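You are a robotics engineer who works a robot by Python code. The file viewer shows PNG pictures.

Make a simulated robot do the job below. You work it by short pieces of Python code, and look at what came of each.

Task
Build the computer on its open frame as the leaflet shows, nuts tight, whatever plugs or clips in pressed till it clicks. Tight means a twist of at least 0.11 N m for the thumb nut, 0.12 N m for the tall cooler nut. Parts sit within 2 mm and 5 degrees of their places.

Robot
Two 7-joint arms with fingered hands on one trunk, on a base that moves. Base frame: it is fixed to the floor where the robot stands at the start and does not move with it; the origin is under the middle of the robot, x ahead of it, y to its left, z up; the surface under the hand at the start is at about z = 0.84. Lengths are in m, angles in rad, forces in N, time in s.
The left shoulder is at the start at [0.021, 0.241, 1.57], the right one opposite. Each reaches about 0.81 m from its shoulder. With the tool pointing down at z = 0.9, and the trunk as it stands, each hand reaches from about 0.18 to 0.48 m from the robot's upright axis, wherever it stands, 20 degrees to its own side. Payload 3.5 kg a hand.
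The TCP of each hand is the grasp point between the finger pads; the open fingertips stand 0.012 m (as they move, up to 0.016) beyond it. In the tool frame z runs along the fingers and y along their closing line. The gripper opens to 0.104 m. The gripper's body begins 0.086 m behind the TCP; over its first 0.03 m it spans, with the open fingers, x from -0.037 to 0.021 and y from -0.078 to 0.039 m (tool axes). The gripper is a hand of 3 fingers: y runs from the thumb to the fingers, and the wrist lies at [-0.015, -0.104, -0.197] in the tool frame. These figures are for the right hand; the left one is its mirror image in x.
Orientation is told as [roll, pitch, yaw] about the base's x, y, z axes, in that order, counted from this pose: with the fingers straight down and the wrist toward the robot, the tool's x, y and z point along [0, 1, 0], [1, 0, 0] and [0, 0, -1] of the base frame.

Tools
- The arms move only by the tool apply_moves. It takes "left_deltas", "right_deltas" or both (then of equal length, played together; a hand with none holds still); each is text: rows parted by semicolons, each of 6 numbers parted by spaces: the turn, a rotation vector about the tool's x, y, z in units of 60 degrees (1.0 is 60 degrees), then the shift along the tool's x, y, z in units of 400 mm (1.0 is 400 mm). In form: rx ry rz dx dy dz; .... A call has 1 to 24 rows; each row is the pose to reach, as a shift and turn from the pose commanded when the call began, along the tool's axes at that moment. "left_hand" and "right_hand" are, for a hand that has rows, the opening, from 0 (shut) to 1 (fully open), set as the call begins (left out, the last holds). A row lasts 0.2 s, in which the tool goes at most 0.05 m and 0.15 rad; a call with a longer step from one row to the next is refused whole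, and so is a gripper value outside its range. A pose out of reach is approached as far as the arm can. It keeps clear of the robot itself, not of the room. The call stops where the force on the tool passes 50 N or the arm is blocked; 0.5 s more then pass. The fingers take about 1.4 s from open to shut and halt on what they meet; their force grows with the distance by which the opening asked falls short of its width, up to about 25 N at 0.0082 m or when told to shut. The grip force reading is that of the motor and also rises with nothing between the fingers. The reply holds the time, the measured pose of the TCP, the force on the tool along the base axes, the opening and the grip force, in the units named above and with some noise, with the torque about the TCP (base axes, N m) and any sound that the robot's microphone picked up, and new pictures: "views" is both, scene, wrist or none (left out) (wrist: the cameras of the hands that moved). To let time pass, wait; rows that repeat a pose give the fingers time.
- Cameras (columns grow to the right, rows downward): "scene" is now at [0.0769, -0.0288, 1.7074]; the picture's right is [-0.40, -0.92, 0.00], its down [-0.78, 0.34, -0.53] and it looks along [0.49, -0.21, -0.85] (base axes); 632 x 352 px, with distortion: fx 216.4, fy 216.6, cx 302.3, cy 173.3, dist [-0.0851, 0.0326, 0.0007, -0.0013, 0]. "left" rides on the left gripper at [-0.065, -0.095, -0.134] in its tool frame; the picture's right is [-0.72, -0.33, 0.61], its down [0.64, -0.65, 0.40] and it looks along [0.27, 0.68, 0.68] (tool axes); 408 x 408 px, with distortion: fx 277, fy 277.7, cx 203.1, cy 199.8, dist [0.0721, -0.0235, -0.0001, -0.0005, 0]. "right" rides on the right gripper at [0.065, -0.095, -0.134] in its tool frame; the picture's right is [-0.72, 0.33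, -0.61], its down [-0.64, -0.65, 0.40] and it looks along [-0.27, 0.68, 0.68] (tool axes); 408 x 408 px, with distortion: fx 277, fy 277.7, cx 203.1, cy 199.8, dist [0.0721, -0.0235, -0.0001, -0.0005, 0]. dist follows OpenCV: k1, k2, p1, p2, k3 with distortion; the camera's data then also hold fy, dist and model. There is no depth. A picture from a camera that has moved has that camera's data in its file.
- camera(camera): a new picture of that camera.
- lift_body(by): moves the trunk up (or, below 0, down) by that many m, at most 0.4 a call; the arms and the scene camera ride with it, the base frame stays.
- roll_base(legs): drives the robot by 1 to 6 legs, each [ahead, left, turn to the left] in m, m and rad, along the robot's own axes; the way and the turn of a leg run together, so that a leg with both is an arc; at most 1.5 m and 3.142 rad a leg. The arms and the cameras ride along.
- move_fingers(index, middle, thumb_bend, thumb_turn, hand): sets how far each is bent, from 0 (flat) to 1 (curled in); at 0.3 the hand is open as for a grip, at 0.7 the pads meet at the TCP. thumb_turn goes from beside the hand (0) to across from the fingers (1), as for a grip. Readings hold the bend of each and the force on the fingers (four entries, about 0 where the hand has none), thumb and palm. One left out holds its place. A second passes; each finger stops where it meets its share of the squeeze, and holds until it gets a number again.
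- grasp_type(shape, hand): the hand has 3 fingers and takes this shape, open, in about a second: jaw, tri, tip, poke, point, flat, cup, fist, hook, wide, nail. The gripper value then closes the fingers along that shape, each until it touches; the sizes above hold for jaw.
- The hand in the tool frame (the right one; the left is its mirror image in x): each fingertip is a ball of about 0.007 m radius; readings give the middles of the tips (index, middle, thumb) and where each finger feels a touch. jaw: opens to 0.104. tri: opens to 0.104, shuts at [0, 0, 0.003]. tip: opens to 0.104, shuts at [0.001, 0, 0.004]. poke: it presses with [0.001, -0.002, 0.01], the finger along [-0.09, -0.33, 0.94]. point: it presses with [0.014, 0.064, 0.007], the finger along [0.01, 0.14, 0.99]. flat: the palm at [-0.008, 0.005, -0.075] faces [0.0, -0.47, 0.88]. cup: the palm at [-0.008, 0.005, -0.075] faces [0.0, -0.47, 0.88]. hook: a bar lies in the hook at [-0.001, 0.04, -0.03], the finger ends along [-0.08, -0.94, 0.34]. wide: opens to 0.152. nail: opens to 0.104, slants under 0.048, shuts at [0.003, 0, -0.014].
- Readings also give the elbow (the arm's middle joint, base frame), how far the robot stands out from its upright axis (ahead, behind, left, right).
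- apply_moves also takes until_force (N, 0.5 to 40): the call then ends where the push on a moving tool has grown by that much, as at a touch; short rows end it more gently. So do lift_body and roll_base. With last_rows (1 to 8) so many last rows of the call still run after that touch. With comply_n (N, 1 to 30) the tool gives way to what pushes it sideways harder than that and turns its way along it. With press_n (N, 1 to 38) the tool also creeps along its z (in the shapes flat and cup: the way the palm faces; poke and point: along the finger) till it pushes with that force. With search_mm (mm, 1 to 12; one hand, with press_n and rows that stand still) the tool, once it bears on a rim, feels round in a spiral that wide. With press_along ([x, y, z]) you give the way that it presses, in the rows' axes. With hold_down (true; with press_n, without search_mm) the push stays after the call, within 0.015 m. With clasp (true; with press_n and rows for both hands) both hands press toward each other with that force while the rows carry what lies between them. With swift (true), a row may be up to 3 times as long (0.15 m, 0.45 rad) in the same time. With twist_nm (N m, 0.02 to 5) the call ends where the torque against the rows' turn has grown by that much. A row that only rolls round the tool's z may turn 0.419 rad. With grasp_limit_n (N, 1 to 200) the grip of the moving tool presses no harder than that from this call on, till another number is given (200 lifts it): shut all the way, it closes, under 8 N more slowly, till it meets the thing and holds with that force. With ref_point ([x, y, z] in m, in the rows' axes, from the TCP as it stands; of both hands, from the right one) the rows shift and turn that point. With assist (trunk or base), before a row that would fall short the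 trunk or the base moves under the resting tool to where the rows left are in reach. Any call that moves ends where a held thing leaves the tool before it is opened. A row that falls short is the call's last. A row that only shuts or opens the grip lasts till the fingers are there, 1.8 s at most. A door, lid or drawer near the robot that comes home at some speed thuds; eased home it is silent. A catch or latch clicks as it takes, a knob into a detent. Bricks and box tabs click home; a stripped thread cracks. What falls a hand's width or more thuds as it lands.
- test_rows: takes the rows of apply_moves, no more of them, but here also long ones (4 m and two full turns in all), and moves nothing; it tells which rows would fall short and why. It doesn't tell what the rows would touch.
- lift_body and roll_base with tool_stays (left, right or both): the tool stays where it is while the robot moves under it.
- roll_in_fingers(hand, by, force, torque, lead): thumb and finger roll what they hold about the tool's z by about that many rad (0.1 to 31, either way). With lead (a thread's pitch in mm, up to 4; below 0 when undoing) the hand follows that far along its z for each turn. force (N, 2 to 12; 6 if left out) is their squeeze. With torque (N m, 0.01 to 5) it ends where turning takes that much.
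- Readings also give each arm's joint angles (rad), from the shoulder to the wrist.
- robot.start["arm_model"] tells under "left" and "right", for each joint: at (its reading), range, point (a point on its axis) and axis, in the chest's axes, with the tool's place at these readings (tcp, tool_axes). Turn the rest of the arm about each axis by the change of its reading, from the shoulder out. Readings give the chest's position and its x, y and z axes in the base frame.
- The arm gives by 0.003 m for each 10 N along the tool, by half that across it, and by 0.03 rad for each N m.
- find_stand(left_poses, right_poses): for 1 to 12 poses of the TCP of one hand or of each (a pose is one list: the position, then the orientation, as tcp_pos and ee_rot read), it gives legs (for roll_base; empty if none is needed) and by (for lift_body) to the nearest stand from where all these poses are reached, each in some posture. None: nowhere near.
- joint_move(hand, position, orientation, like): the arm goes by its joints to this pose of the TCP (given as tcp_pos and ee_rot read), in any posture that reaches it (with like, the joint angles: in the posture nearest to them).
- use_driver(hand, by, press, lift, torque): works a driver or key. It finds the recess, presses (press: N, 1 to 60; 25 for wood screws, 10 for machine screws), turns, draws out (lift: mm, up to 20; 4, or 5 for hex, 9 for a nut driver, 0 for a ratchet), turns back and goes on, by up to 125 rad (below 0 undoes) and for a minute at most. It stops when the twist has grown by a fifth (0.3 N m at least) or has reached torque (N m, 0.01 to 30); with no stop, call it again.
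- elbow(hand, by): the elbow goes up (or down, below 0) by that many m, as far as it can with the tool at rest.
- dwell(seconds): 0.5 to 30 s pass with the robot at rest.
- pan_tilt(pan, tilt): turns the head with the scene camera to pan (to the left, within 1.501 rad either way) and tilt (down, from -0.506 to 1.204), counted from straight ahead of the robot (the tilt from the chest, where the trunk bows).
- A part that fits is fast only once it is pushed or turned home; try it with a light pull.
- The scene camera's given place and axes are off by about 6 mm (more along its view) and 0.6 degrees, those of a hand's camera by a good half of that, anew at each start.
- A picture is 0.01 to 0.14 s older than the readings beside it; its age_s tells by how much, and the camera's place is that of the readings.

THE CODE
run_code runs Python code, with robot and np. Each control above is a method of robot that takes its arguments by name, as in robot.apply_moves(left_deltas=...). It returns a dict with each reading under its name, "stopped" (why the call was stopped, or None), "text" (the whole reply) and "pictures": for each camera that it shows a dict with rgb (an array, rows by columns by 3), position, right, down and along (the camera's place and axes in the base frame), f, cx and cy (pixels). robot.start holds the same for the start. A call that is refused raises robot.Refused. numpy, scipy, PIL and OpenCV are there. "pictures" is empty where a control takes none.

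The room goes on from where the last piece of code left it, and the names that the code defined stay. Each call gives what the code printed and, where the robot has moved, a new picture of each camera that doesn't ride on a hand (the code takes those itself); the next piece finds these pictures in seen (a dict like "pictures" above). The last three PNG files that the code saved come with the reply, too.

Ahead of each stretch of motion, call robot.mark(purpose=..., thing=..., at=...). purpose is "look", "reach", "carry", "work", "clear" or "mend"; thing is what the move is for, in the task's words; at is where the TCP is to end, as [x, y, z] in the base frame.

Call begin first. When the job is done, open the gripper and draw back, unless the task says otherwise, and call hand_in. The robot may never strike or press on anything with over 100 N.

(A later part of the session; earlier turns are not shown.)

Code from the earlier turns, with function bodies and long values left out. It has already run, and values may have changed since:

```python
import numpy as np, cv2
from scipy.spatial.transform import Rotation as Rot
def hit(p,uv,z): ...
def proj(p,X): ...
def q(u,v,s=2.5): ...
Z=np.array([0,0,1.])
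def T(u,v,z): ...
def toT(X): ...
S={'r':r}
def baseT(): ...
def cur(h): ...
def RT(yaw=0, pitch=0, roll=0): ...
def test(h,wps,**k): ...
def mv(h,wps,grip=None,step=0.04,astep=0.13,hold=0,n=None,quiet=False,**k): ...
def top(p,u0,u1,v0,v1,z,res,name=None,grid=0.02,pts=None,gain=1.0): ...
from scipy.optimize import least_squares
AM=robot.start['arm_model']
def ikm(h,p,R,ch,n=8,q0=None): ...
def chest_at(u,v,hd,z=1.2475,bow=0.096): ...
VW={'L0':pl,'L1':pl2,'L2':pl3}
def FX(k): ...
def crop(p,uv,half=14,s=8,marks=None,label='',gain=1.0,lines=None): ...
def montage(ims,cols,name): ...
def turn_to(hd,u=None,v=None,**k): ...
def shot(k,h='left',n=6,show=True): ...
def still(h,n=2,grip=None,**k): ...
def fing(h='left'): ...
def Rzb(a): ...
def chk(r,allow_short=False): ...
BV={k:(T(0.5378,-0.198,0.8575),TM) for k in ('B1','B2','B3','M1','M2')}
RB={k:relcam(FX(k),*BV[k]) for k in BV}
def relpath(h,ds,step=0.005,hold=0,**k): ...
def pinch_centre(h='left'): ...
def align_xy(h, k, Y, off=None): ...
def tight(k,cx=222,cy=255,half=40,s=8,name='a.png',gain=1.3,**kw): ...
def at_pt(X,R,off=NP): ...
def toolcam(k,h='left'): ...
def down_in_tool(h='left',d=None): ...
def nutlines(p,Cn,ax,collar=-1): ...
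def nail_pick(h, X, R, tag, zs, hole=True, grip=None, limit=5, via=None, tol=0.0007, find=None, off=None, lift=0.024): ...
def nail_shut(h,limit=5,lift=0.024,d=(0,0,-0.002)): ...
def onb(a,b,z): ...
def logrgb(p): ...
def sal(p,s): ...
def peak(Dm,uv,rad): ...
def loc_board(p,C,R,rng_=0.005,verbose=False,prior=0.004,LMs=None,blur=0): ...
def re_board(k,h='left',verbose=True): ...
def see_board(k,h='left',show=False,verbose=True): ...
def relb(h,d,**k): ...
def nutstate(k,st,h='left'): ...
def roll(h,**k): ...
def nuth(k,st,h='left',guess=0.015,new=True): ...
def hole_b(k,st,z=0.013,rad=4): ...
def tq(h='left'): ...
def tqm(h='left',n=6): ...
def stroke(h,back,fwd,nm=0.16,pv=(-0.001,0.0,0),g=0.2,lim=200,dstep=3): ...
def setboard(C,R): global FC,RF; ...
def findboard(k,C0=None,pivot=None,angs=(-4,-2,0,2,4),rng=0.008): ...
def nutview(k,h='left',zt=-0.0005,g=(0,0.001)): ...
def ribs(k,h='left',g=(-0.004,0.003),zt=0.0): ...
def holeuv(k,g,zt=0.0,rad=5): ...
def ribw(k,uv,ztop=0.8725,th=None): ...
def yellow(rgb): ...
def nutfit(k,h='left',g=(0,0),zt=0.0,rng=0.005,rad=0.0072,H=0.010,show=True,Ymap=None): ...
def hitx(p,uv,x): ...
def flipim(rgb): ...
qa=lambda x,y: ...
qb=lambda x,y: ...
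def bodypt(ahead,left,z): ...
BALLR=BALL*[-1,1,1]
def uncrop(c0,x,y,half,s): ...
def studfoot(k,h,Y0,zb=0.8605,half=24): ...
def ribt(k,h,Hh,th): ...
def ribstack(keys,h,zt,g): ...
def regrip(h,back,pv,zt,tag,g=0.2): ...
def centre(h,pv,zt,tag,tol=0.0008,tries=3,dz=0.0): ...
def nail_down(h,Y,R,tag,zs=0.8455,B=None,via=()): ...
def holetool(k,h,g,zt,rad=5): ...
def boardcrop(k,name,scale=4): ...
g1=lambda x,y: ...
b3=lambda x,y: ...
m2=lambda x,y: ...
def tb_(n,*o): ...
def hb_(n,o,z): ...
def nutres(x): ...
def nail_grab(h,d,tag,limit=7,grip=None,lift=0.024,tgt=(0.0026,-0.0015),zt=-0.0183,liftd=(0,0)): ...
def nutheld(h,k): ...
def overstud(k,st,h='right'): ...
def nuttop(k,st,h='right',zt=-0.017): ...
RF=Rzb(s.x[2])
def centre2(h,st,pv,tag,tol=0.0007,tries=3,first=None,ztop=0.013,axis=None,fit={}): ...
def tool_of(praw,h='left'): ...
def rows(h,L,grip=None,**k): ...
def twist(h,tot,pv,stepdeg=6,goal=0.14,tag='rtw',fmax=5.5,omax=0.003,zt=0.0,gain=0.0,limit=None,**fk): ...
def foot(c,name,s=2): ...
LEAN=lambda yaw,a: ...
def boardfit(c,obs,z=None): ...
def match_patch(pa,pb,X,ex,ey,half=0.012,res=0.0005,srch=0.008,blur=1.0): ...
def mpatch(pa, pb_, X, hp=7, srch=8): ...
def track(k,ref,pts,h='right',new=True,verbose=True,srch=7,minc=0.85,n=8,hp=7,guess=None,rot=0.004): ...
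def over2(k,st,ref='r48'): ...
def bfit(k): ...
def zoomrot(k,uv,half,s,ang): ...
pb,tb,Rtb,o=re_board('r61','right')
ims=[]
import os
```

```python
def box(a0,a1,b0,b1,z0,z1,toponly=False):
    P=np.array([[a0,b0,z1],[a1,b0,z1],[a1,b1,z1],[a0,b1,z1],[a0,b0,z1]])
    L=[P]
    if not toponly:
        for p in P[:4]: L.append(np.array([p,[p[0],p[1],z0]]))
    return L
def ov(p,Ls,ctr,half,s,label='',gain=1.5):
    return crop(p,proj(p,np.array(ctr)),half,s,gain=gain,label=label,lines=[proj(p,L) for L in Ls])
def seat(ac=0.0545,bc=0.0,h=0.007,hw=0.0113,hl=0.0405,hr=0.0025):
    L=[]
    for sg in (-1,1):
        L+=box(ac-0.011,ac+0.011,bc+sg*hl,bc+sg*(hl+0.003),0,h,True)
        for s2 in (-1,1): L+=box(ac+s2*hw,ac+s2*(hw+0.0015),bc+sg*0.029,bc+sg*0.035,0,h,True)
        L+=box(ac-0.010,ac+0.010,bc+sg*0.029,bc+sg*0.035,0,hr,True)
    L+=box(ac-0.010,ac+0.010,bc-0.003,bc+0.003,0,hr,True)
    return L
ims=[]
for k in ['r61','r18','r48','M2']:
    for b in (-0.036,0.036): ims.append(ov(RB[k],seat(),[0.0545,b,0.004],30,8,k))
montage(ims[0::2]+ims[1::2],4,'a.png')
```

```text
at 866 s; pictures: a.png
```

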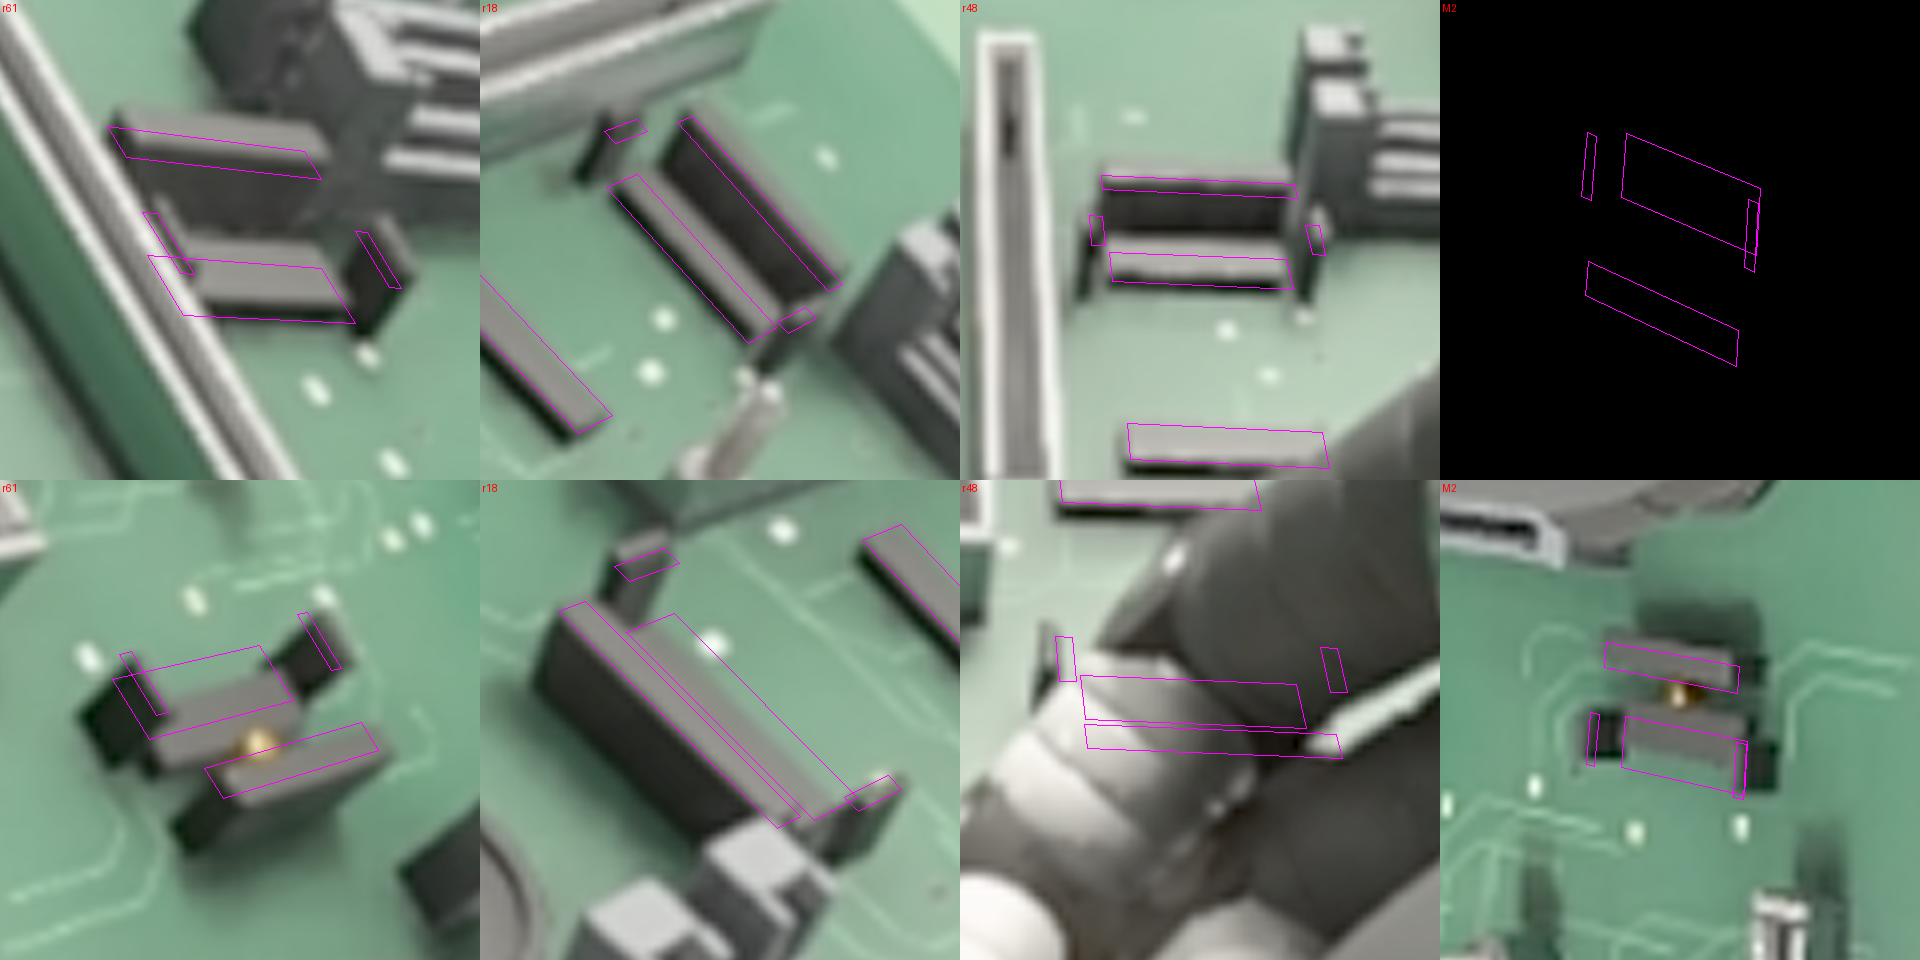

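```python
parts={'ssd':T(0.763,-0.0175,0.848),'cpu':T(0.63,0.135,0.848),'coin':T(0.797,-0.222,0.848),'hs':T(0.545,0.108,0.855)}
def bestviews(X,n=4,pre=None,margin=25):
    L=[]
    for k in VW:
        if pre and not k.startswith(pre): continue
        if k.startswith('s') or k[0] in 'R': continue
        try: c=FX(k)
        except Exception: continue
        if c['rgb'].shape[0]!=408: continue
        d=X-c['position']; z=d@c['along']
        if z<0.05 or z/np.linalg.norm(d)<0.7: continue
        uv=proj(c,X)
        if not (margin<uv[0]<408-margin and margin<uv[1]<408-margin): continue
        # hand mask
        if k.startswith('r') and uv[0]>195 and 140<uv[1]<350: continue
        if not k.startswith('r') and uv[0]<213 and 140<uv[1]<350: continue
        L.append((np.linalg.norm(d),k,uv))
    L.sort(key=lambda t:t[0]); return L
for nm,X in parts.items():
    print(nm,[(round(d,2),k) for d,k,uv in bestviews(X)[:14]])
```

```text
ssd [(np.float64(0.17), 'r3'), (np.float64(0.18), 'r4'), (np.float64(0.28), 'N251'), (np.float64(0.28), 'N14'), (np.float64(0.28), 'N250'), (np.float64(0.29), 'N26'), (np.float64(0.31), 'N24'), (np.float64(0.31), 'N23'), (np.float64(0.32), 'N19'), (np.float64(0.32), 'N20'), (np.float64(0.32), 'N12'), (np.float64(0.32), 'N13'), (np.float64(0.77), 'F1'), (np.float64(1.45), 'L2')]
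cpu [(np.float64(0.14), 'r16'), (np.float64(0.14), 'r15'), (np.float64(0.15), 'r14'), (np.float64(0.16), 'r17'), (np.float64(0.2), 'r13'), (np.float64(0.35), 'r2'), (np.float64(0.44), 'M2'), (np.float64(0.5), 'N24'), (np.float64(0.5), 'N23'), (np.float64(0.51), 'N19'), (np.float64(0.51), 'N20'), (np.float64(0.51), 'N12'), (np.float64(0.52), 'N13'), (np.float64(0.54), 'r0')]
coin [(np.float64(0.14), 'N10'), (np.float64(0.14), 'N9'), (np.float64(0.14), 'N8'), (np.float64(0.16), 'N11'), (np.float64(0.17), 'N3'), (np.float64(0.17), 'N5'), (np.float64(0.17), 'N4'), (np.float64(0.19), 'N7'), (np.float64(0.19), 'N6'), (np.float64(0.19), 'N2'), (np.float64(0.23), 'N12'), (np.float64(0.23), 'N13'), (np.float64(0.27), 'N1'), (np.float64(0.28), 'B20')]
hs [(np.float64(0.17), 'r44'), (np.float64(0.17), 'r43'), (np.float64(0.17), 'r42'), (np.float64(0.19), 'r45'), (np.float64(0.2), 'r16'), (np.float64(0.2), 'r15'), (np.float64(0.2), 'r14'), (np.float64(0.2), 'r41'), (np.float64(0.21), 'r17'), (np.float64(0.24), 'r13'), (np.float64(0.46), 'M2'), (np.float64(0.52), 'B3'), (np.float64(0.53), 'B4'), (np.float64(0.53), 'B9')]
at 866 s; pictures: none, as the robot has not moved
```

```python
sel={'ssd':['r3','r4','N14','N23'],'cpu':['r16','r17','r13','r2'],'coin':['N10','N11','N3','N7'],'hs':['r44','r42','r16','r41']}
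ims=[]
for nm,ks in sel.items():
    for k in ks:
        c=FX(k); X=parts[nm]; d=np.linalg.norm(X-c['position']); half={'ssd':0.05,'cpu':0.035,'coin':0.02,'hs':0.05}[nm]*277/d
        ims.append(crop(c,proj(c,X),half,240/half,gain=1.3,label=k).resize((480,480)))
montage(ims,4,'a.png')
```

```text
at 866 s; pictures: a.png
```

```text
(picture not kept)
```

```python
ims=[top(FX(k),0.70,0.84,-0.09,0.05,0.8465,0.0003,grid=0.02) for k in ['N14','N23','r3','r2']]
ims+=[top(FX(k),0.56,0.70,0.06,0.20,0.8467,0.0003,grid=0.02) for k in ['r16','r17','r13','r2']]
ims=[I.resize((466,466)) for I in ims]
montage(ims,4,'a.png')
```

```text
at 866 s; pictures: a.png
```

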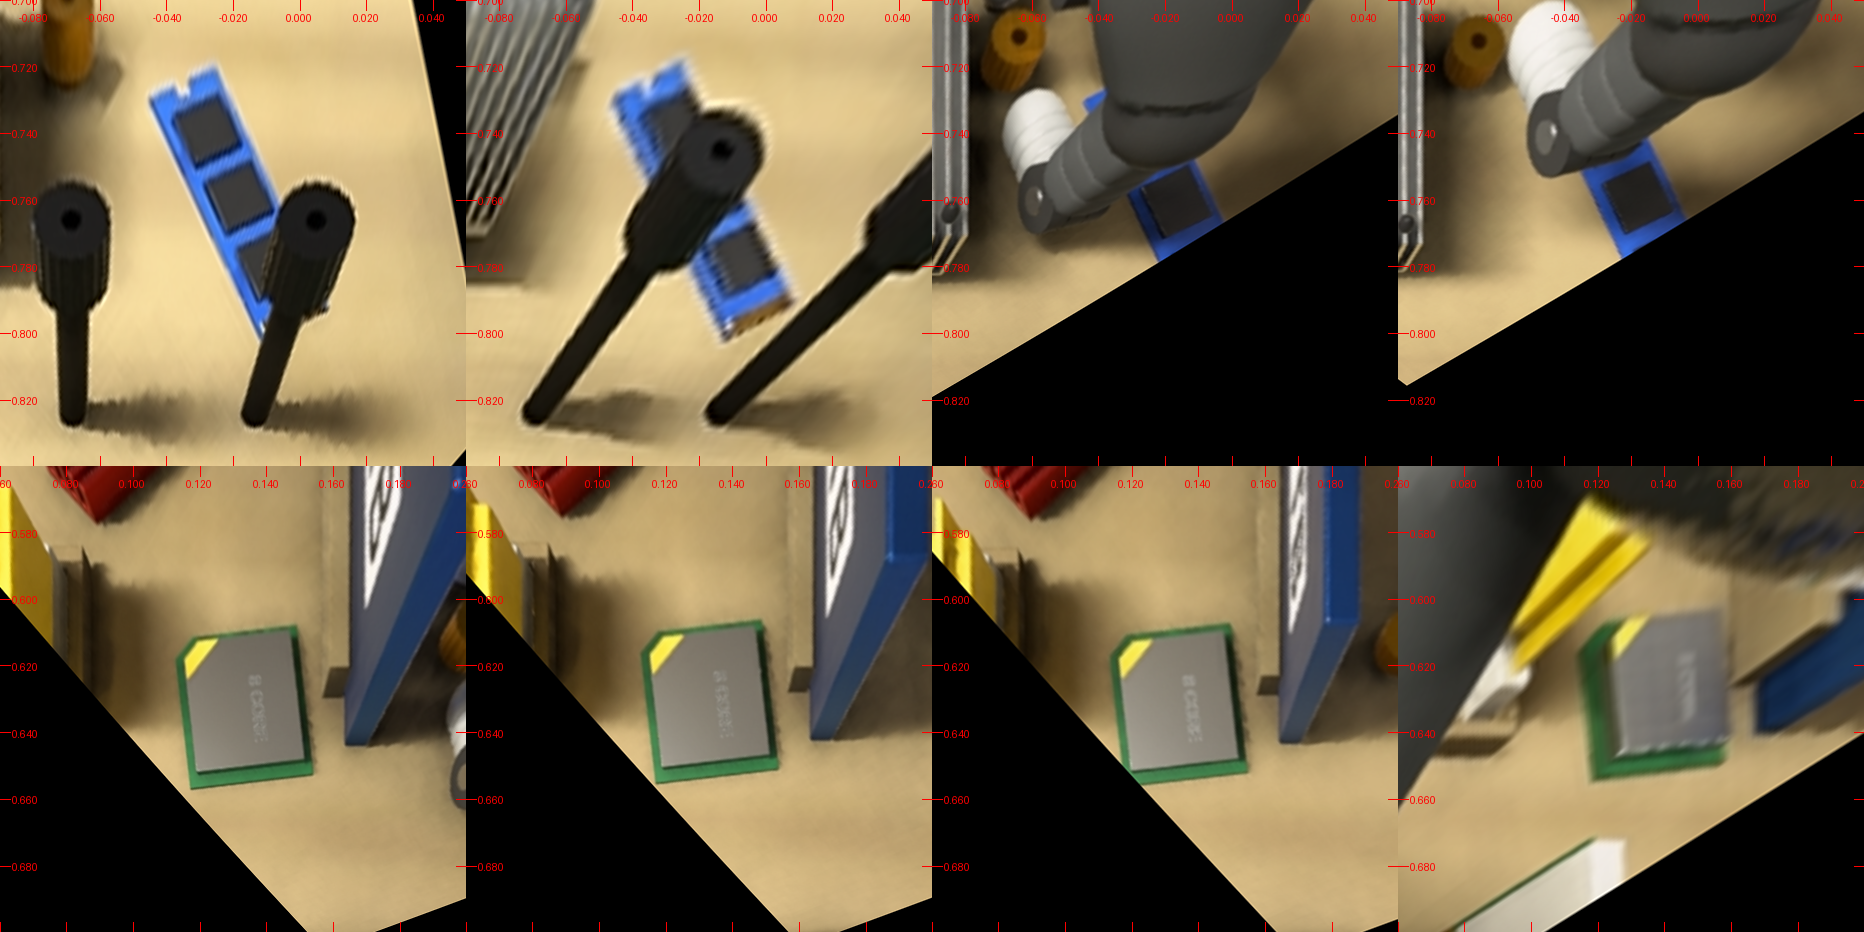

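```python
C,R=BV['r61']; setboard(C,R); print(toT(C))
r=S['r']; print([ (k,r[k]) for k in r if 'chest' in k or 'trunk' in k], baseT(), r['right_joint angles'])
YB=np.degrees(np.arctan2(*toT(RF[:,0])[[1,0]]))
poses={'ssd_p':(T(0.737,-0.029,0.839),RT(114)),'ssd_s':(onb(.0545,.027,0),RT(YB)),'cpu_p':(T(0.632,0.133,0.839),RT(6)),'cpu_s':(onb(-.03,.005,0),RT(YB+90)),
'hs_p':(T(0.545,0.108,0.855),RT(42)),'hs_s':(onb(.0545,0,0.012),RT(YB)),'ram1':(T(0.765,0.075,0.88),RT(90)),'ram4':(T(0.765,0.195,0.88),RT(90)),'ramS':(onb(-.03,-.06,0.03),RT(YB+90)),
'ramR':(T(0.765,0.155,0.88),RT(-90)),'gpu':(T(0.473,0.10,0.94),RT(0)),'gpu_s':(onb(.085,0,0.09),RT(YB)),'drv':(T(0.594,0.167,0.905),RT(90)),'drv_s':(onb(0,0.147,0.05),RT(YB+90))}
for b in [(1.2625,-0.0711,48),(1.258,-0.18,55),(1.258,-0.18,65),(1.258,-0.18,75),(1.258,-0.13,65)]:
    ch=chest_at(*b); out=[]
    for nm,(p,R) in poses.items():
        o=ikm('right',p,R,ch); out.append('%s %.0f/%.2f j%d'%(nm,o[1]*1e3,o[2].min(),o[2].argmin()))
    print(b,out)
```

```text
board now [ 0.8956 -0.5409  0.8614] yaw 8.57
[ 0.8956 -0.5409  0.8637]
[('trunk travel left (down, up)', [-0.339, 0.415]), ('chest position', [1.1335, -0.5026, 1.2444]), ('chest axes', [[-0.8746, -0.4747, -0.0984], [0.477, -0.8789, 0.0002], [-0.0866, -0.0468, 0.9951]])] [ 1.2625 -0.0706 -2.308 ] [1.4, 0.042, -1.906, 1.595, 0.663, -1.494, 2.018]
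(1.2625, -0.0711, 48) ['ssd_p 0/0.79 j3', 'ssd_s 4/0.00 j1', 'cpu_p 0/0.65 j3', 'cpu_s 0/0.37 j1', 'hs_p 0/0.91 j5', 'hs_s 92/0.00 j1', 'ram1 0/0.53 j3', 'ram4 0/0.47 j2', 'ramS 33/0.07 j1', 'ramR 0/0.16 j2', 'gpu 0/0.74 j5', 'gpu_s 52/0.00 j1', 'drv 0/0.59 j0', 'drv_s 0/0.79 j3']
(1.258, -0.18, 55) ['ssd_p 0/0.42 j5', 'ssd_s 0/0.15 j1', 'cpu_p 0/0.72 j1', 'cpu_s 0/0.90 j3', 'hs_p 0/0.77 j5', 'hs_s 0/0.13 j1', 'ram1 0/0.63 j2', 'ram4 0/0.48 j5', 'ramS 0/0.77 j1', 'ramR 0/0.38 j3', 'gpu 0/0.80 j5', 'gpu_s 5/0.00 j1', 'drv 12/0.16 j3', 'drv_s 0/0.29 j3']
(1.258, -0.18, 65) ['ssd_p 0/0.37 j2', 'ssd_s 0/0.19 j1', 'cpu_p 0/0.65 j2', 'cpu_s 0/0.71 j3', 'hs_p 0/0.67 j5', 'hs_s 0/0.16 j5', 'ram1 0/0.53 j5', 'ram4 0/0.32 j5', 'ramS 0/0.89 j3', 'ramR 0/0.42 j3', 'gpu 0/0.73 j5', 'gpu_s 0/0.00 j5', 'drv 35/0.16 j5', 'drv_s 0/0.16 j3']
(1.258, -0.18, 75) ['ssd_p 0/0.66 j2', 'ssd_s 0/0.20 j5', 'cpu_p 0/0.68 j0', 'cpu_s 0/0.55 j3', 'hs_p 0/0.56 j3', 'hs_s 0/0.17 j5', 'ram1 0/0.36 j5', 'ram4 0/0.23 j5', 'ramS 0/0.70 j3', 'ramR 0/0.51 j3', 'gpu 0/0.77 j0', 'gpu_s 0/0.01 j5', 'drv 64/0.04 j3', 'drv_s 0/0.05 j3']
(1.258, -0.13, 65) ['ssd_p 0/0.42 j5', 'ssd_s 0/0.18 j1', 'cpu_p 0/0.60 j1', 'cpu_s 0/0.91 j3', 'hs_p 0/0.67 j5', 'hs_s 0/0.16 j1', 'ram1 0/0.63 j5', 'ram4 0/0.40 j5', 'ramS 0/0.87 j1', 'ramR 0/0.32 j3', 'gpu 0/0.73 j5', 'gpu_s 0/0.01 j5', 'drv 0/0.36 j5', 'drv_s 0/0.29 j3']
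at 866 s; pictures: none, as the robot has not moved
```

```python
print(np.array(AM['right']['range']).round(2).tolist())
ks=['ssd_p','ssd_s','cpu_p','cpu_s','hs_p','hs_s','ram4','ramS']
for u in (1.26,1.30,1.34):
  for v in (-0.18,-0.12):
    for hd in (50,60,70):
        ch=chest_at(u,v,hd); out=[]
        for nm in ks:
            o=ikm('right',*poses[nm],ch); out.append('%s %.0f/%.2f j%d'%(nm,o[1]*1e3,o[2].min(),o[2].argmin()))
        print((u,v,hd),' | '.join(out))
```

```text
[[-1.15, 2.97], [-0.4, 2.57], [-2.57, 2.57], [0.03, 2.51], [-2.86, 2.86], [-2.01, 2.01], [-3.0, 3.0]]
(1.26, -0.18, 50) ssd_p 0/0.76 j1 | ssd_s 0/0.13 j1 | cpu_p 0/0.76 j1 | cpu_s 0/0.83 j1 | hs_p 0/0.82 j5 | hs_s 0/0.10 j1 | ram4 0/0.56 j5 | ramS 0/0.65 j1
(1.26, -0.18, 60) ssd_p 0/0.39 j5 | ssd_s 0/0.18 j1 | cpu_p 0/0.68 j1 | cpu_s 0/0.81 j3 | hs_p 0/0.70 j0 | hs_s 0/0.15 j1 | ram4 0/0.39 j5 | ramS 0/0.89 j1
(1.26, -0.18, 70) ssd_p 0/0.54 j2 | ssd_s 0/0.19 j1 | cpu_p 0/0.70 j0 | cpu_s 0/0.63 j3 | hs_p 0/0.60 j0 | hs_s 0/0.17 j1 | ram4 0/0.27 j5 | ramS 0/0.80 j3
(1.26, -0.12, 50) ssd_p 0/0.78 j1 | ssd_s 0/0.09 j1 | cpu_p 0/0.72 j3 | cpu_s 0/0.64 j1 | hs_p 0/0.86 j5 | hs_s 0/0.06 j1 | ram4 0/0.60 j2 | ramS 0/0.41 j1
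(1.26, -0.12, 60) ssd_p 0/0.47 j5 | ssd_s 0/0.16 j1 | cpu_p 0/0.65 j1 | cpu_s 0/0.89 j1 | hs_p 0/0.75 j0 | hs_s 0/0.14 j1 | ram4 0/0.51 j5 | ramS 0/0.71 j1
(1.26, -0.12, 70) ssd_p 0/0.40 j5 | ssd_s 0/0.19 j5 | cpu_p 0/0.61 j6 | cpu_s 0/0.86 j3 | hs_p 0/0.68 j5 | hs_s 0/0.17 j5 | ram4 0/0.34 j5 | ramS 0/0.93 j5
(1.3, -0.18, 50) ssd_p 0/0.82 j1 | ssd_s 0/0.19 j1 | cpu_p 0/0.82 j5 | cpu_s 0/0.85 j1 | hs_p 0/0.63 j3 | hs_s 0/0.16 j1 | ram4 0/0.52 j2 | ramS 0/0.66 j1
(1.3, -0.18, 60) ssd_p 0/0.37 j5 | ssd_s 0/0.23 j5 | cpu_p 0/0.78 j0 | cpu_s 0/0.91 j3 | hs_p 0/0.51 j3 | hs_s 0/0.20 j5 | ram4 0/0.39 j5 | ramS 0/0.93 j1
(1.3, -0.18, 70) ssd_p 0/0.49 j2 | ssd_s 0/0.23 j1 | cpu_p 0/0.69 j0 | cpu_s 0/0.73 j3 | hs_p 9/0.24 j0 | hs_s 0/0.21 j1 | ram4 0/0.26 j5 | ramS 0/0.89 j3
(1.3, -0.12, 50) ssd_p 0/0.93 j1 | ssd_s 0/0.15 j1 | cpu_p 0/0.81 j0 | cpu_s 0/0.65 j1 | hs_p 0/0.91 j3 | hs_s 0/0.11 j1 | ram4 0/0.51 j2 | ramS 0/0.38 j1
(1.3, -0.12, 60) ssd_p 0/0.46 j5 | ssd_s 0/0.21 j1 | cpu_p 0/0.74 j1 | cpu_s 0/0.92 j1 | hs_p 0/0.82 j5 | hs_s 0/0.19 j1 | ram4 0/0.50 j5 | ramS 0/0.73 j1
(1.3, -0.12, 70) ssd_p 0/0.38 j5 | ssd_s 0/0.23 j5 | cpu_p 0/0.68 j1 | cpu_s 0/0.95 j3 | hs_p 0/0.72 j5 | hs_s 0/0.21 j5 | ram4 0/0.34 j5 | ramS 0/0.98 j5
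(1.34, -0.18, 50) ssd_p 0/0.92 j0 | ssd_s 0/0.25 j1 | cpu_p 0/0.86 j5 | cpu_s 0/0.86 j1 | hs_p 26/0.02 j3 | hs_s 0/0.22 j1 | ram4 0/0.31 j0 | ramS 0/0.66 j1
(1.34, -0.18, 60) ssd_p 0/0.39 j0 | ssd_s 0/0.26 j5 | cpu_p 0/0.84 j0 | cpu_s 0/1.03 j3 | hs_p 29/0.36 j3 | hs_s 0/0.24 j5 | ram4 0/0.37 j5 | ramS 0/0.95 j1
(1.34, -0.18, 70) ssd_p 0/0.36 j2 | ssd_s 0/0.27 j5 | cpu_p 0/0.72 j0 | cpu_s 0/0.84 j3 | hs_p 43/0.13 j3 | hs_s 0/0.25 j5 | ram4 12/0.28 j5 | ramS 0/1.00 j3
(1.34, -0.12, 50) ssd_p 0/1.06 j1 | ssd_s 0/0.19 j1 | cpu_p 0/0.89 j0 | cpu_s 0/0.63 j1 | hs_p 0/0.43 j3 | hs_s 0/0.15 j1 | ram4 0/0.38 j2 | ramS 7/0.26 j3
(1.34, -0.12, 60) ssd_p 0/0.45 j5 | ssd_s 0/0.27 j1 | cpu_p 0/0.82 j5 | cpu_s 0/0.93 j1 | hs_p 0/0.40 j3 | hs_s 0/0.24 j1 | ram4 0/0.50 j5 | ramS 0/0.73 j1
(1.34, -0.12, 70) ssd_p 0/0.36 j5 | ssd_s 0/0.27 j5 | cpu_p 0/0.81 j5 | cpu_s 0/1.07 j3 | hs_p 9/0.29 j3 | hs_s 0/0.26 j5 | ram4 0/0.34 j5 | ramS 0/1.01 j5
at 866 s; pictures: none, as the robot has not moved
```

```python
p,R=cur('right')
robot.mark(purpose='clear',thing='thumb nut',at=list(p+0.07*Z))
r=chk(still('right',2,grip=0.24,grasp_limit_n=7)); fing('right')
r=chk(mv('right',[(p+0.02*Z,R),(p+0.07*Z,R)],step=0.025))
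shot('r62','right',n=6,show=True)
pb,tb,Rtb,o=re_board('r62','right')
```

```text
right T [ 0.9761 -0.4269  0.8583] F [ 0.  -0.4  0.1] w 0.0249 gf 0.1 | stop: None | right joints allow a turn about the tool's z of: [1.222, -1.396]
  tips [[0.0022, 0.0202, -0.0123], [-0.0087, -0.0038, -0.048], [0.002, -0.0194, -0.0144]] forces [0.0, 0.0, 0.0, 0.0, 0.0, 0.1] torque [ 0.01 -0.02  0.  ]
right T [ 0.9717 -0.4256  0.9303] F [-0.5 -0.3  0.4] w 0.0249 gf 0.1 | stop: None | right joints allow a turn about the tool's z of: [1.571, -1.396]
   err mm [-2.5  1.   1.4] deg 0.42
board: shift [-1.3 -1.   0.3] turn [1.04 0.76 0.01] n 23/33 rms 0.34
at 868 s; pictures: scene, l.png
```

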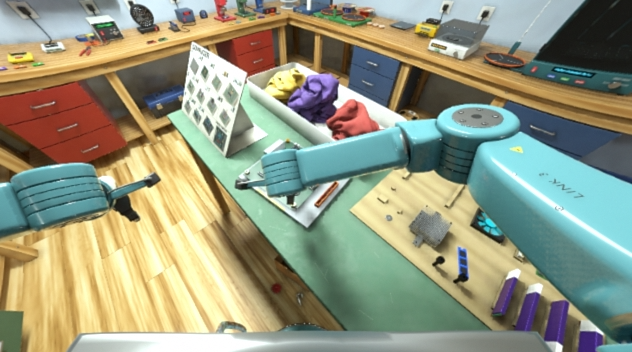

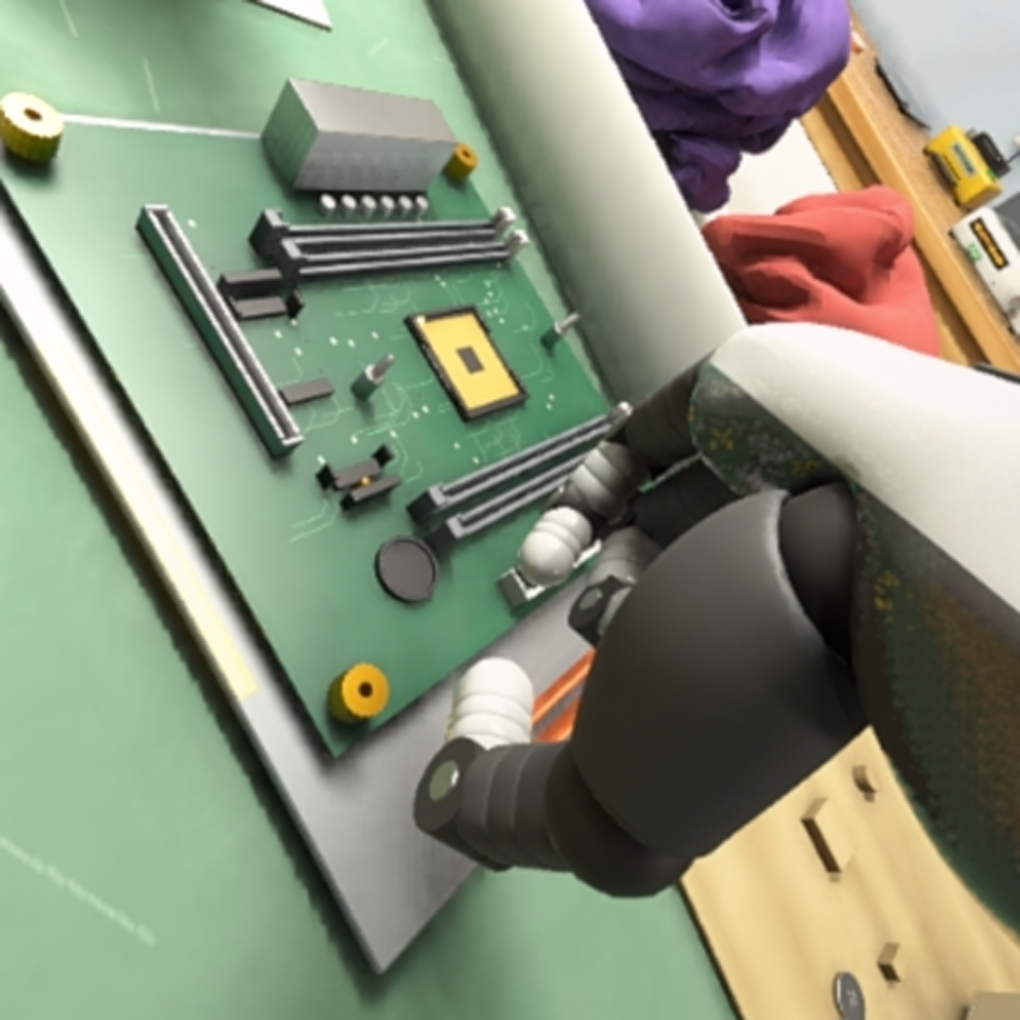

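```python
SSDc=T(0.761,-0.0185,0.8465); a_=np.radians(24.3); dS=T(np.cos(a_),np.sin(a_),0)
Gs=SSDc-0.026*dS; Rg=RT(114.3)
Pg=at_pt(Gs*[1,1,0]+(0.8455+0.0077)*Z,Rg,BALLR)[0]; print(toT(Pg))
robot.mark(purpose='reach',thing='SSD',at=list(Pg))
r=turn_to(58,1.30,-0.13); print(toT(cur('right')[0]))
wps=[(T(0.88,-0.25,0.94),RT(85)),(Pg+0.085*Z,Rg)]
test('right',wps)
```

```text
[ 0.7349 -0.0312  0.8387]
legs [[0.025, 0.066, 0.179]] stopped None baseT [ 1.2991 -0.1287 -2.129 ]
[ 1.077  -0.5292  0.9283]
test right 16 right hand would fall short: row 8 (row 8: joint 4 at its end (1 is at the shoulder); short by 0.028 m and 0.052 rad; another posture of the arm reaches the last pose; with assist the robot looks for a place from which the rows are in reach)
right fingertips at the last pose, as now bent (base frame): [[0.685, -0.294, 0.936], [0.672, -0.271, 0.97], [0.681, -0.254, 0.938]]
at 870 s; pictures: scene
```

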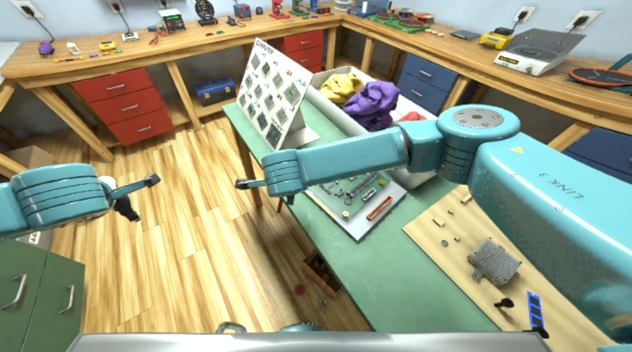

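```python
wps=[(T(0.90,-0.43,0.93),RT(68)),(T(0.76,-0.24,0.93),RT(95)),(Pg+0.075*Z,Rg)]
r=test('right',wps)
r=test('right',wps+[(Pg,Rg)])
```

```text
test right 17 every row is in reach
right fingertips at the last pose, as now bent (base frame): [[0.685, -0.294, 0.926], [0.672, -0.271, 0.96], [0.682, -0.254, 0.928]]
test right 19 every row is in reach
right fingertips at the last pose, as now bent (base frame): [[0.685, -0.294, 0.851], [0.672, -0.271, 0.885], [0.682, -0.255, 0.853]]
at 870 s; pictures: scene
```

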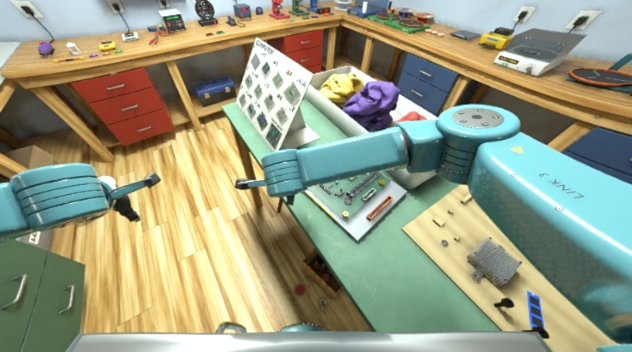

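```python
r=chk(mv('right',wps[:2]+[(Pg+0.065*Z,Rg)],grip=0.31,step=0.045))
shot('r63','right',n=6); print(r['right_joint angles'])
```

```text
right T [ 0.7337 -0.0338  0.9014] F [-0.3  0.5 -0.5] w 0.0315 gf 0.0 | stop: None | right joints allow a turn about the tool's z of: [0.873, -2.269]
   err mm [-1.2 -2.6 -2.3] deg 0.25
[1.911, 2.087, -2.149, 1.695, 2.098, -1.141, -1.583]
at 873 s; pictures: scene, l.png
```

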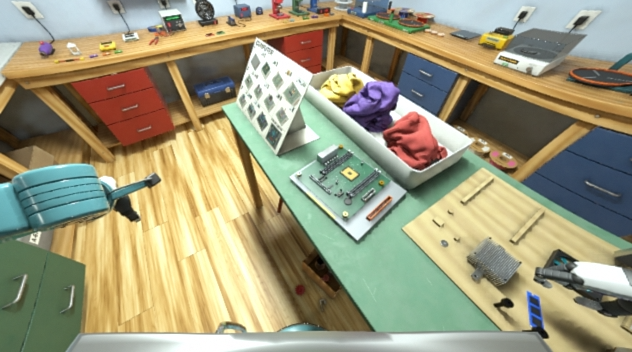

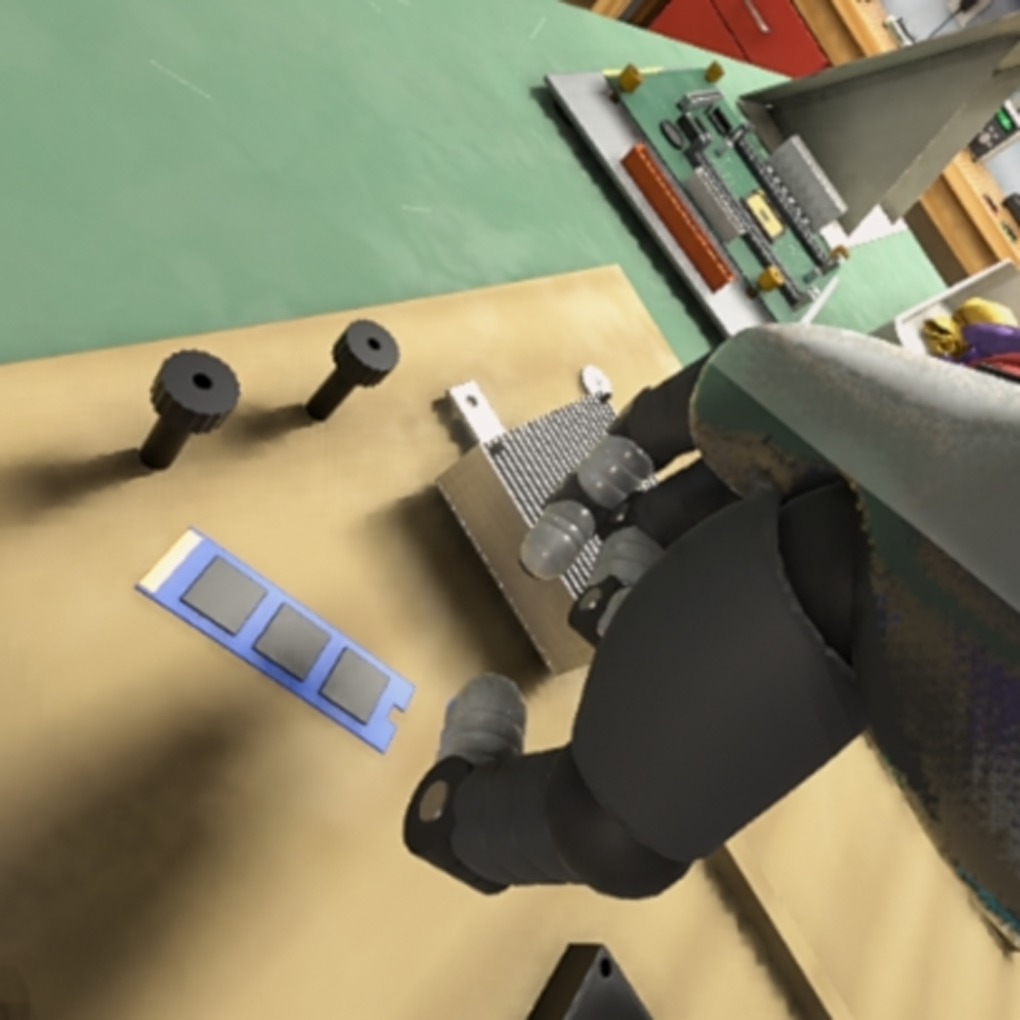

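```python
def samp(img,P):
    return cv2.remap(img,P[...,0].astype(np.float32),P[...,1].astype(np.float32),cv2.INTER_CUBIC,borderMode=cv2.BORDER_REPLICATE)
def poly(P,closed=True):
    P=[np.array(p,float) for p in P]; return [(P[i],P[(i+1)%len(P)]) for i in range(len(P)-(0 if closed else 1))]
def edgefit(c,edges,C,R,dof='xyc',rs=(5,3,1.5,1.2),fmap=None,sign=0,mask=None,prior=None,dsp=2.0,verbose=True,minG=4,trim=0.08):
    # dof: x y z (shift along the thing's axes), a b c (turn about its x y z)
    img=c['rgb'].astype(np.float32) if fmap is None else fmap(c['rgb'].astype(np.float32))[...,None]
    idx=['xyzabc'.index(d) for d in dof]; x=np.zeros(6)
    def pose(x): return C+R@x[:3],R@Rot.from_rotvec(x[3:]).as_matrix()
    Ps=[];Ds=[];Ei=[]
    for i,(A,B) in enumerate(edges):
        l=np.linalg.norm(proj(c,C+R@A)-proj(c,C+R@B)); n=max(2,int(l/dsp))
        for t in np.linspace(trim,1-trim,n): Ps.append(A+(B-A)*t); Ds.append((B-A)/np.linalg.norm(B-A)); Ei.append(i)
    Ps=np.array(Ps);Ds=np.array(Ds);Ei=np.array(Ei)
    for rr in rs:
        C1,R1=pose(x); uv=proj(c,C1+Ps@R1.T); tg=proj(c,C1+(Ps+Ds*0.0005)@R1.T)-uv; tg/=np.linalg.norm(tg,axis=1)[:,None]; nn=np.c_[tg[:,1],-tg[:,0]]
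        s=np.arange(-rr-0.6,rr+0.61,0.1); Q=uv[:,None]+nn[:,None]*s[None,:,None]
        pr=sum(samp(img,Q+tg[:,None]*w).reshape(len(uv),len(s),-1) for w in (-1,0,1))/3
        g=pr[:,12:]-pr[:,:-12]; g=np.linalg.norm(g,axis=2) if sign==0 else sign*g[...,0]; sm=s[6:-6]
        j=(g*np.exp(-0.5*(sm/(1.5*rr))**2)).argmax(1); gm=g[np.arange(len(j)),j]
        ok=(gm>minG)&(j>0)&(j<len(sm)-1)&(uv.min(1)>3)&(uv[:,0]<c['rgb'].shape[1]-4)&(uv[:,1]<c['rgb'].shape[0]-4)
        if mask is not None: ok&=~mask[np.clip(uv[:,1].astype(int),0,mask.shape[0]-1),np.clip(uv[:,0].astype(int),0,mask.shape[1]-1)]
        tgt=uv+nn*sm[j][:,None]
        def f(y):
            z=x.copy(); z[idx]=y; C1,R1=pose(z); e=((proj(c,C1+Ps[ok]@R1.T)-tgt[ok])*nn[ok]).sum(1)
            return e if prior is None else np.r_[e,y/np.array(prior)]
        o=least_squares(f,x[idx],loss='cauchy',f_scale=0.3 if rr<3 else 1.0,x_scale=[0.001 if i<3 else 0.02 for i in idx]); x[idx]=o.x
    e=o.fun[:ok.sum()]
    if verbose: print('edgefit n %d/%d med %.2f px; shift'%(ok.sum(),len(ok),np.median(abs(e))),(x[:3]*1e3).round(1),'turn',np.degrees(x[3:]).round(2),'per edge',[round(float(np.median(e[Ei[ok]==i])),1) if (Ei[ok]==i).any() else None for i in range(len(edges))])
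    return pose(x)
def show(c,edges,C,R,half=60,s=6,ctr=None,label='',gain=1.3,marks=None):
    X=C if ctr is None else C+R@np.array(ctr)
    return crop(c,proj(c,X),half,s,gain=gain,label=label,lines=[proj(c,C+np.array([A,(A+B)/2,B])@R.T) for A,B in edges],marks=marks)
def yawT(R): return np.degrees(np.arctan2(*toT(R[:,0])[[1,0]]))
c=FX('r63')
cs=[hit(c,np.array([q(*p)]),0.8465) for p in [(192,525),(135,588),(385,753),(415,687)]]; print([toT(x) for x in cs],[np.linalg.norm(cs[i]-cs[(i+1)%4]).round(4) for i in range(4)])
E_SSD=poly([(.04,-.011,0),(.04,.011,0),(-.04,.011,0),(-.04,-.011,0)])   # x toward the gold end, z=0 top of its PCB
Cs,Rs=edgefit(c,E_SSD,np.mean(cs,0),Rzb(np.radians(24.3)),'xyzc'); print(toT(Cs),yawT(Rs))
show(c,E_SSD,Cs,Rs,70,7).save('m.png')
```

```text
[array([ 0.8003, -0.012 ,  0.8465]), array([0.7904, 0.0083, 0.8465]), array([ 0.7186, -0.0267,  0.8465]), array([ 0.7283, -0.0462,  0.8465])] [np.float64(0.0226), np.float64(0.0799), np.float64(0.0217), np.float64(0.0797)]
edgefit n 145/145 med 0.16 px; shift [-0.   0.1  0.1] turn [0.   0.   0.44] per edge [-0.0, 0.1, -0.1, 0.0]
[ 0.7593 -0.019   0.8466] 24.73840385605283
at 873 s; pictures: m.png
```

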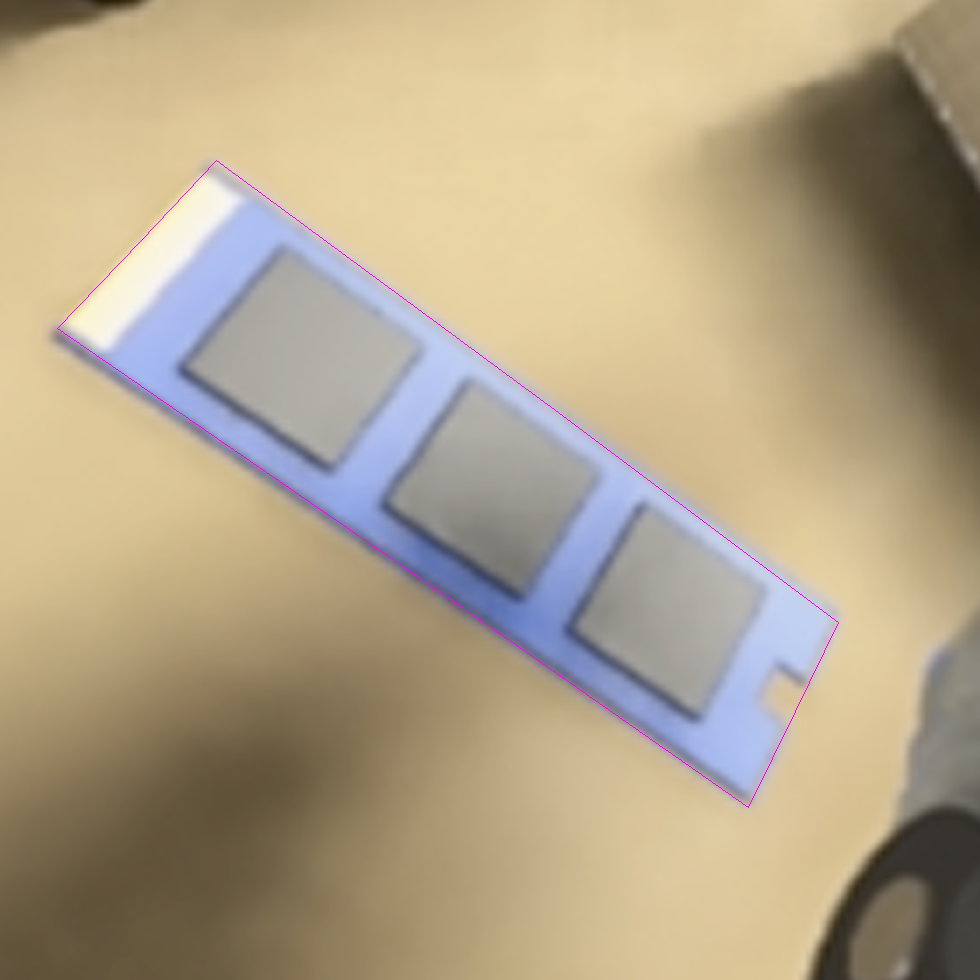

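```python
u0=proj(c,Cs); px=lambda x,y:u0-70+(np.array([x,y])+0.5)/7
for ch in [[(282,245),(425,347),(330,467),(182,366)],[(467,378),(600,471),(524,596),(383,502)],[(640,501),(766,589),(700,716),(569,627)]]:
    print([((Rs.T@(hit(c,px(*p)[None],Cs[2]+0.001)-Cs))[:2]*1e3).round(1).tolist() for p in ch])
Gs=Cs-0.026*Rs[:,0]; Rg=RT(90+yawT(Rs))
Pg=at_pt(Gs*[1,1,0]+(0.8455+0.0077)*Z,Rg,BALLR)[0]; print(toT(Pg))
r=chk(mv('right',[(Pg+0.022*Z,Rg)],step=0.02)); r=chk(mv('right',[(Pg+0.005*Z,Rg)],step=0.007,hold=1,until_force=3)); fing('right')
shot('r64','right',n=6); c=FX('r64'); Cs2,Rs2=edgefit(c,E_SSD,Cs,Rs,'xyc'); pt,Rt=tool_of(VW['r64'],'right')
print('grip pt in tool',(Rt.T@(Cs2-0.026*Rs2[:,0]-pt)*1e3).round(1),'yaw in tool',np.degrees(np.arctan2(*(Rt.T@Rs2[:,0])[[1,0]])).round(2))
show(c,E_SSD,Cs2,Rs2,90,5).save('m.png')
```

```text
[[30.3, -7.4], [13.6, -7.6], [13.9, 7.7], [29.9, 7.9]]
[[8.4, -7.6], [-8.2, -8.0], [-8.5, 7.2], [7.9, 7.6]]
[[-13.5, -8.0], [-30.4, -8.5], [-30.4, 6.7], [-14.0, 7.1]]
[ 0.7333 -0.0319  0.8387]
right T [ 0.734  -0.0305  0.8636] F [-0.4 -0.1 -0.4] w 0.0315 gf 0.1 | stop: None | right joints allow a turn about the tool's z of: [0.873, -2.269]
   err mm [0.6 1.4 2.9] deg 0.14
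right T [ 0.7317 -0.0324  0.842 ] F [0.3 0.3 0.9] w 0.0315 gf 0.0 | stop: None | right joints allow a turn about the tool's z of: [0.873, -2.269]
   err mm [-1.6 -0.5 -1.7] deg 0.24
  tips [[0.0012, 0.0226, -0.013], [-0.0092, -0.004, -0.0471], [0.002, -0.0241, -0.0162]] forces [0.0, 0.0, 0.0, 0.0, 0.0, 0.0] torque [ 0.01  0.03 -0.03]
edgefit n 171/173 med 0.13 px; shift [ 2.  -0.3  0. ] turn [0.   0.   0.96] per edge [0.1, 0.0, 0.7, 0.1]
grip pt in tool [ 4.9 -0.8 -3.8] yaw in tool -0.77
at 876 s; pictures: scene, l.png, m.png
```

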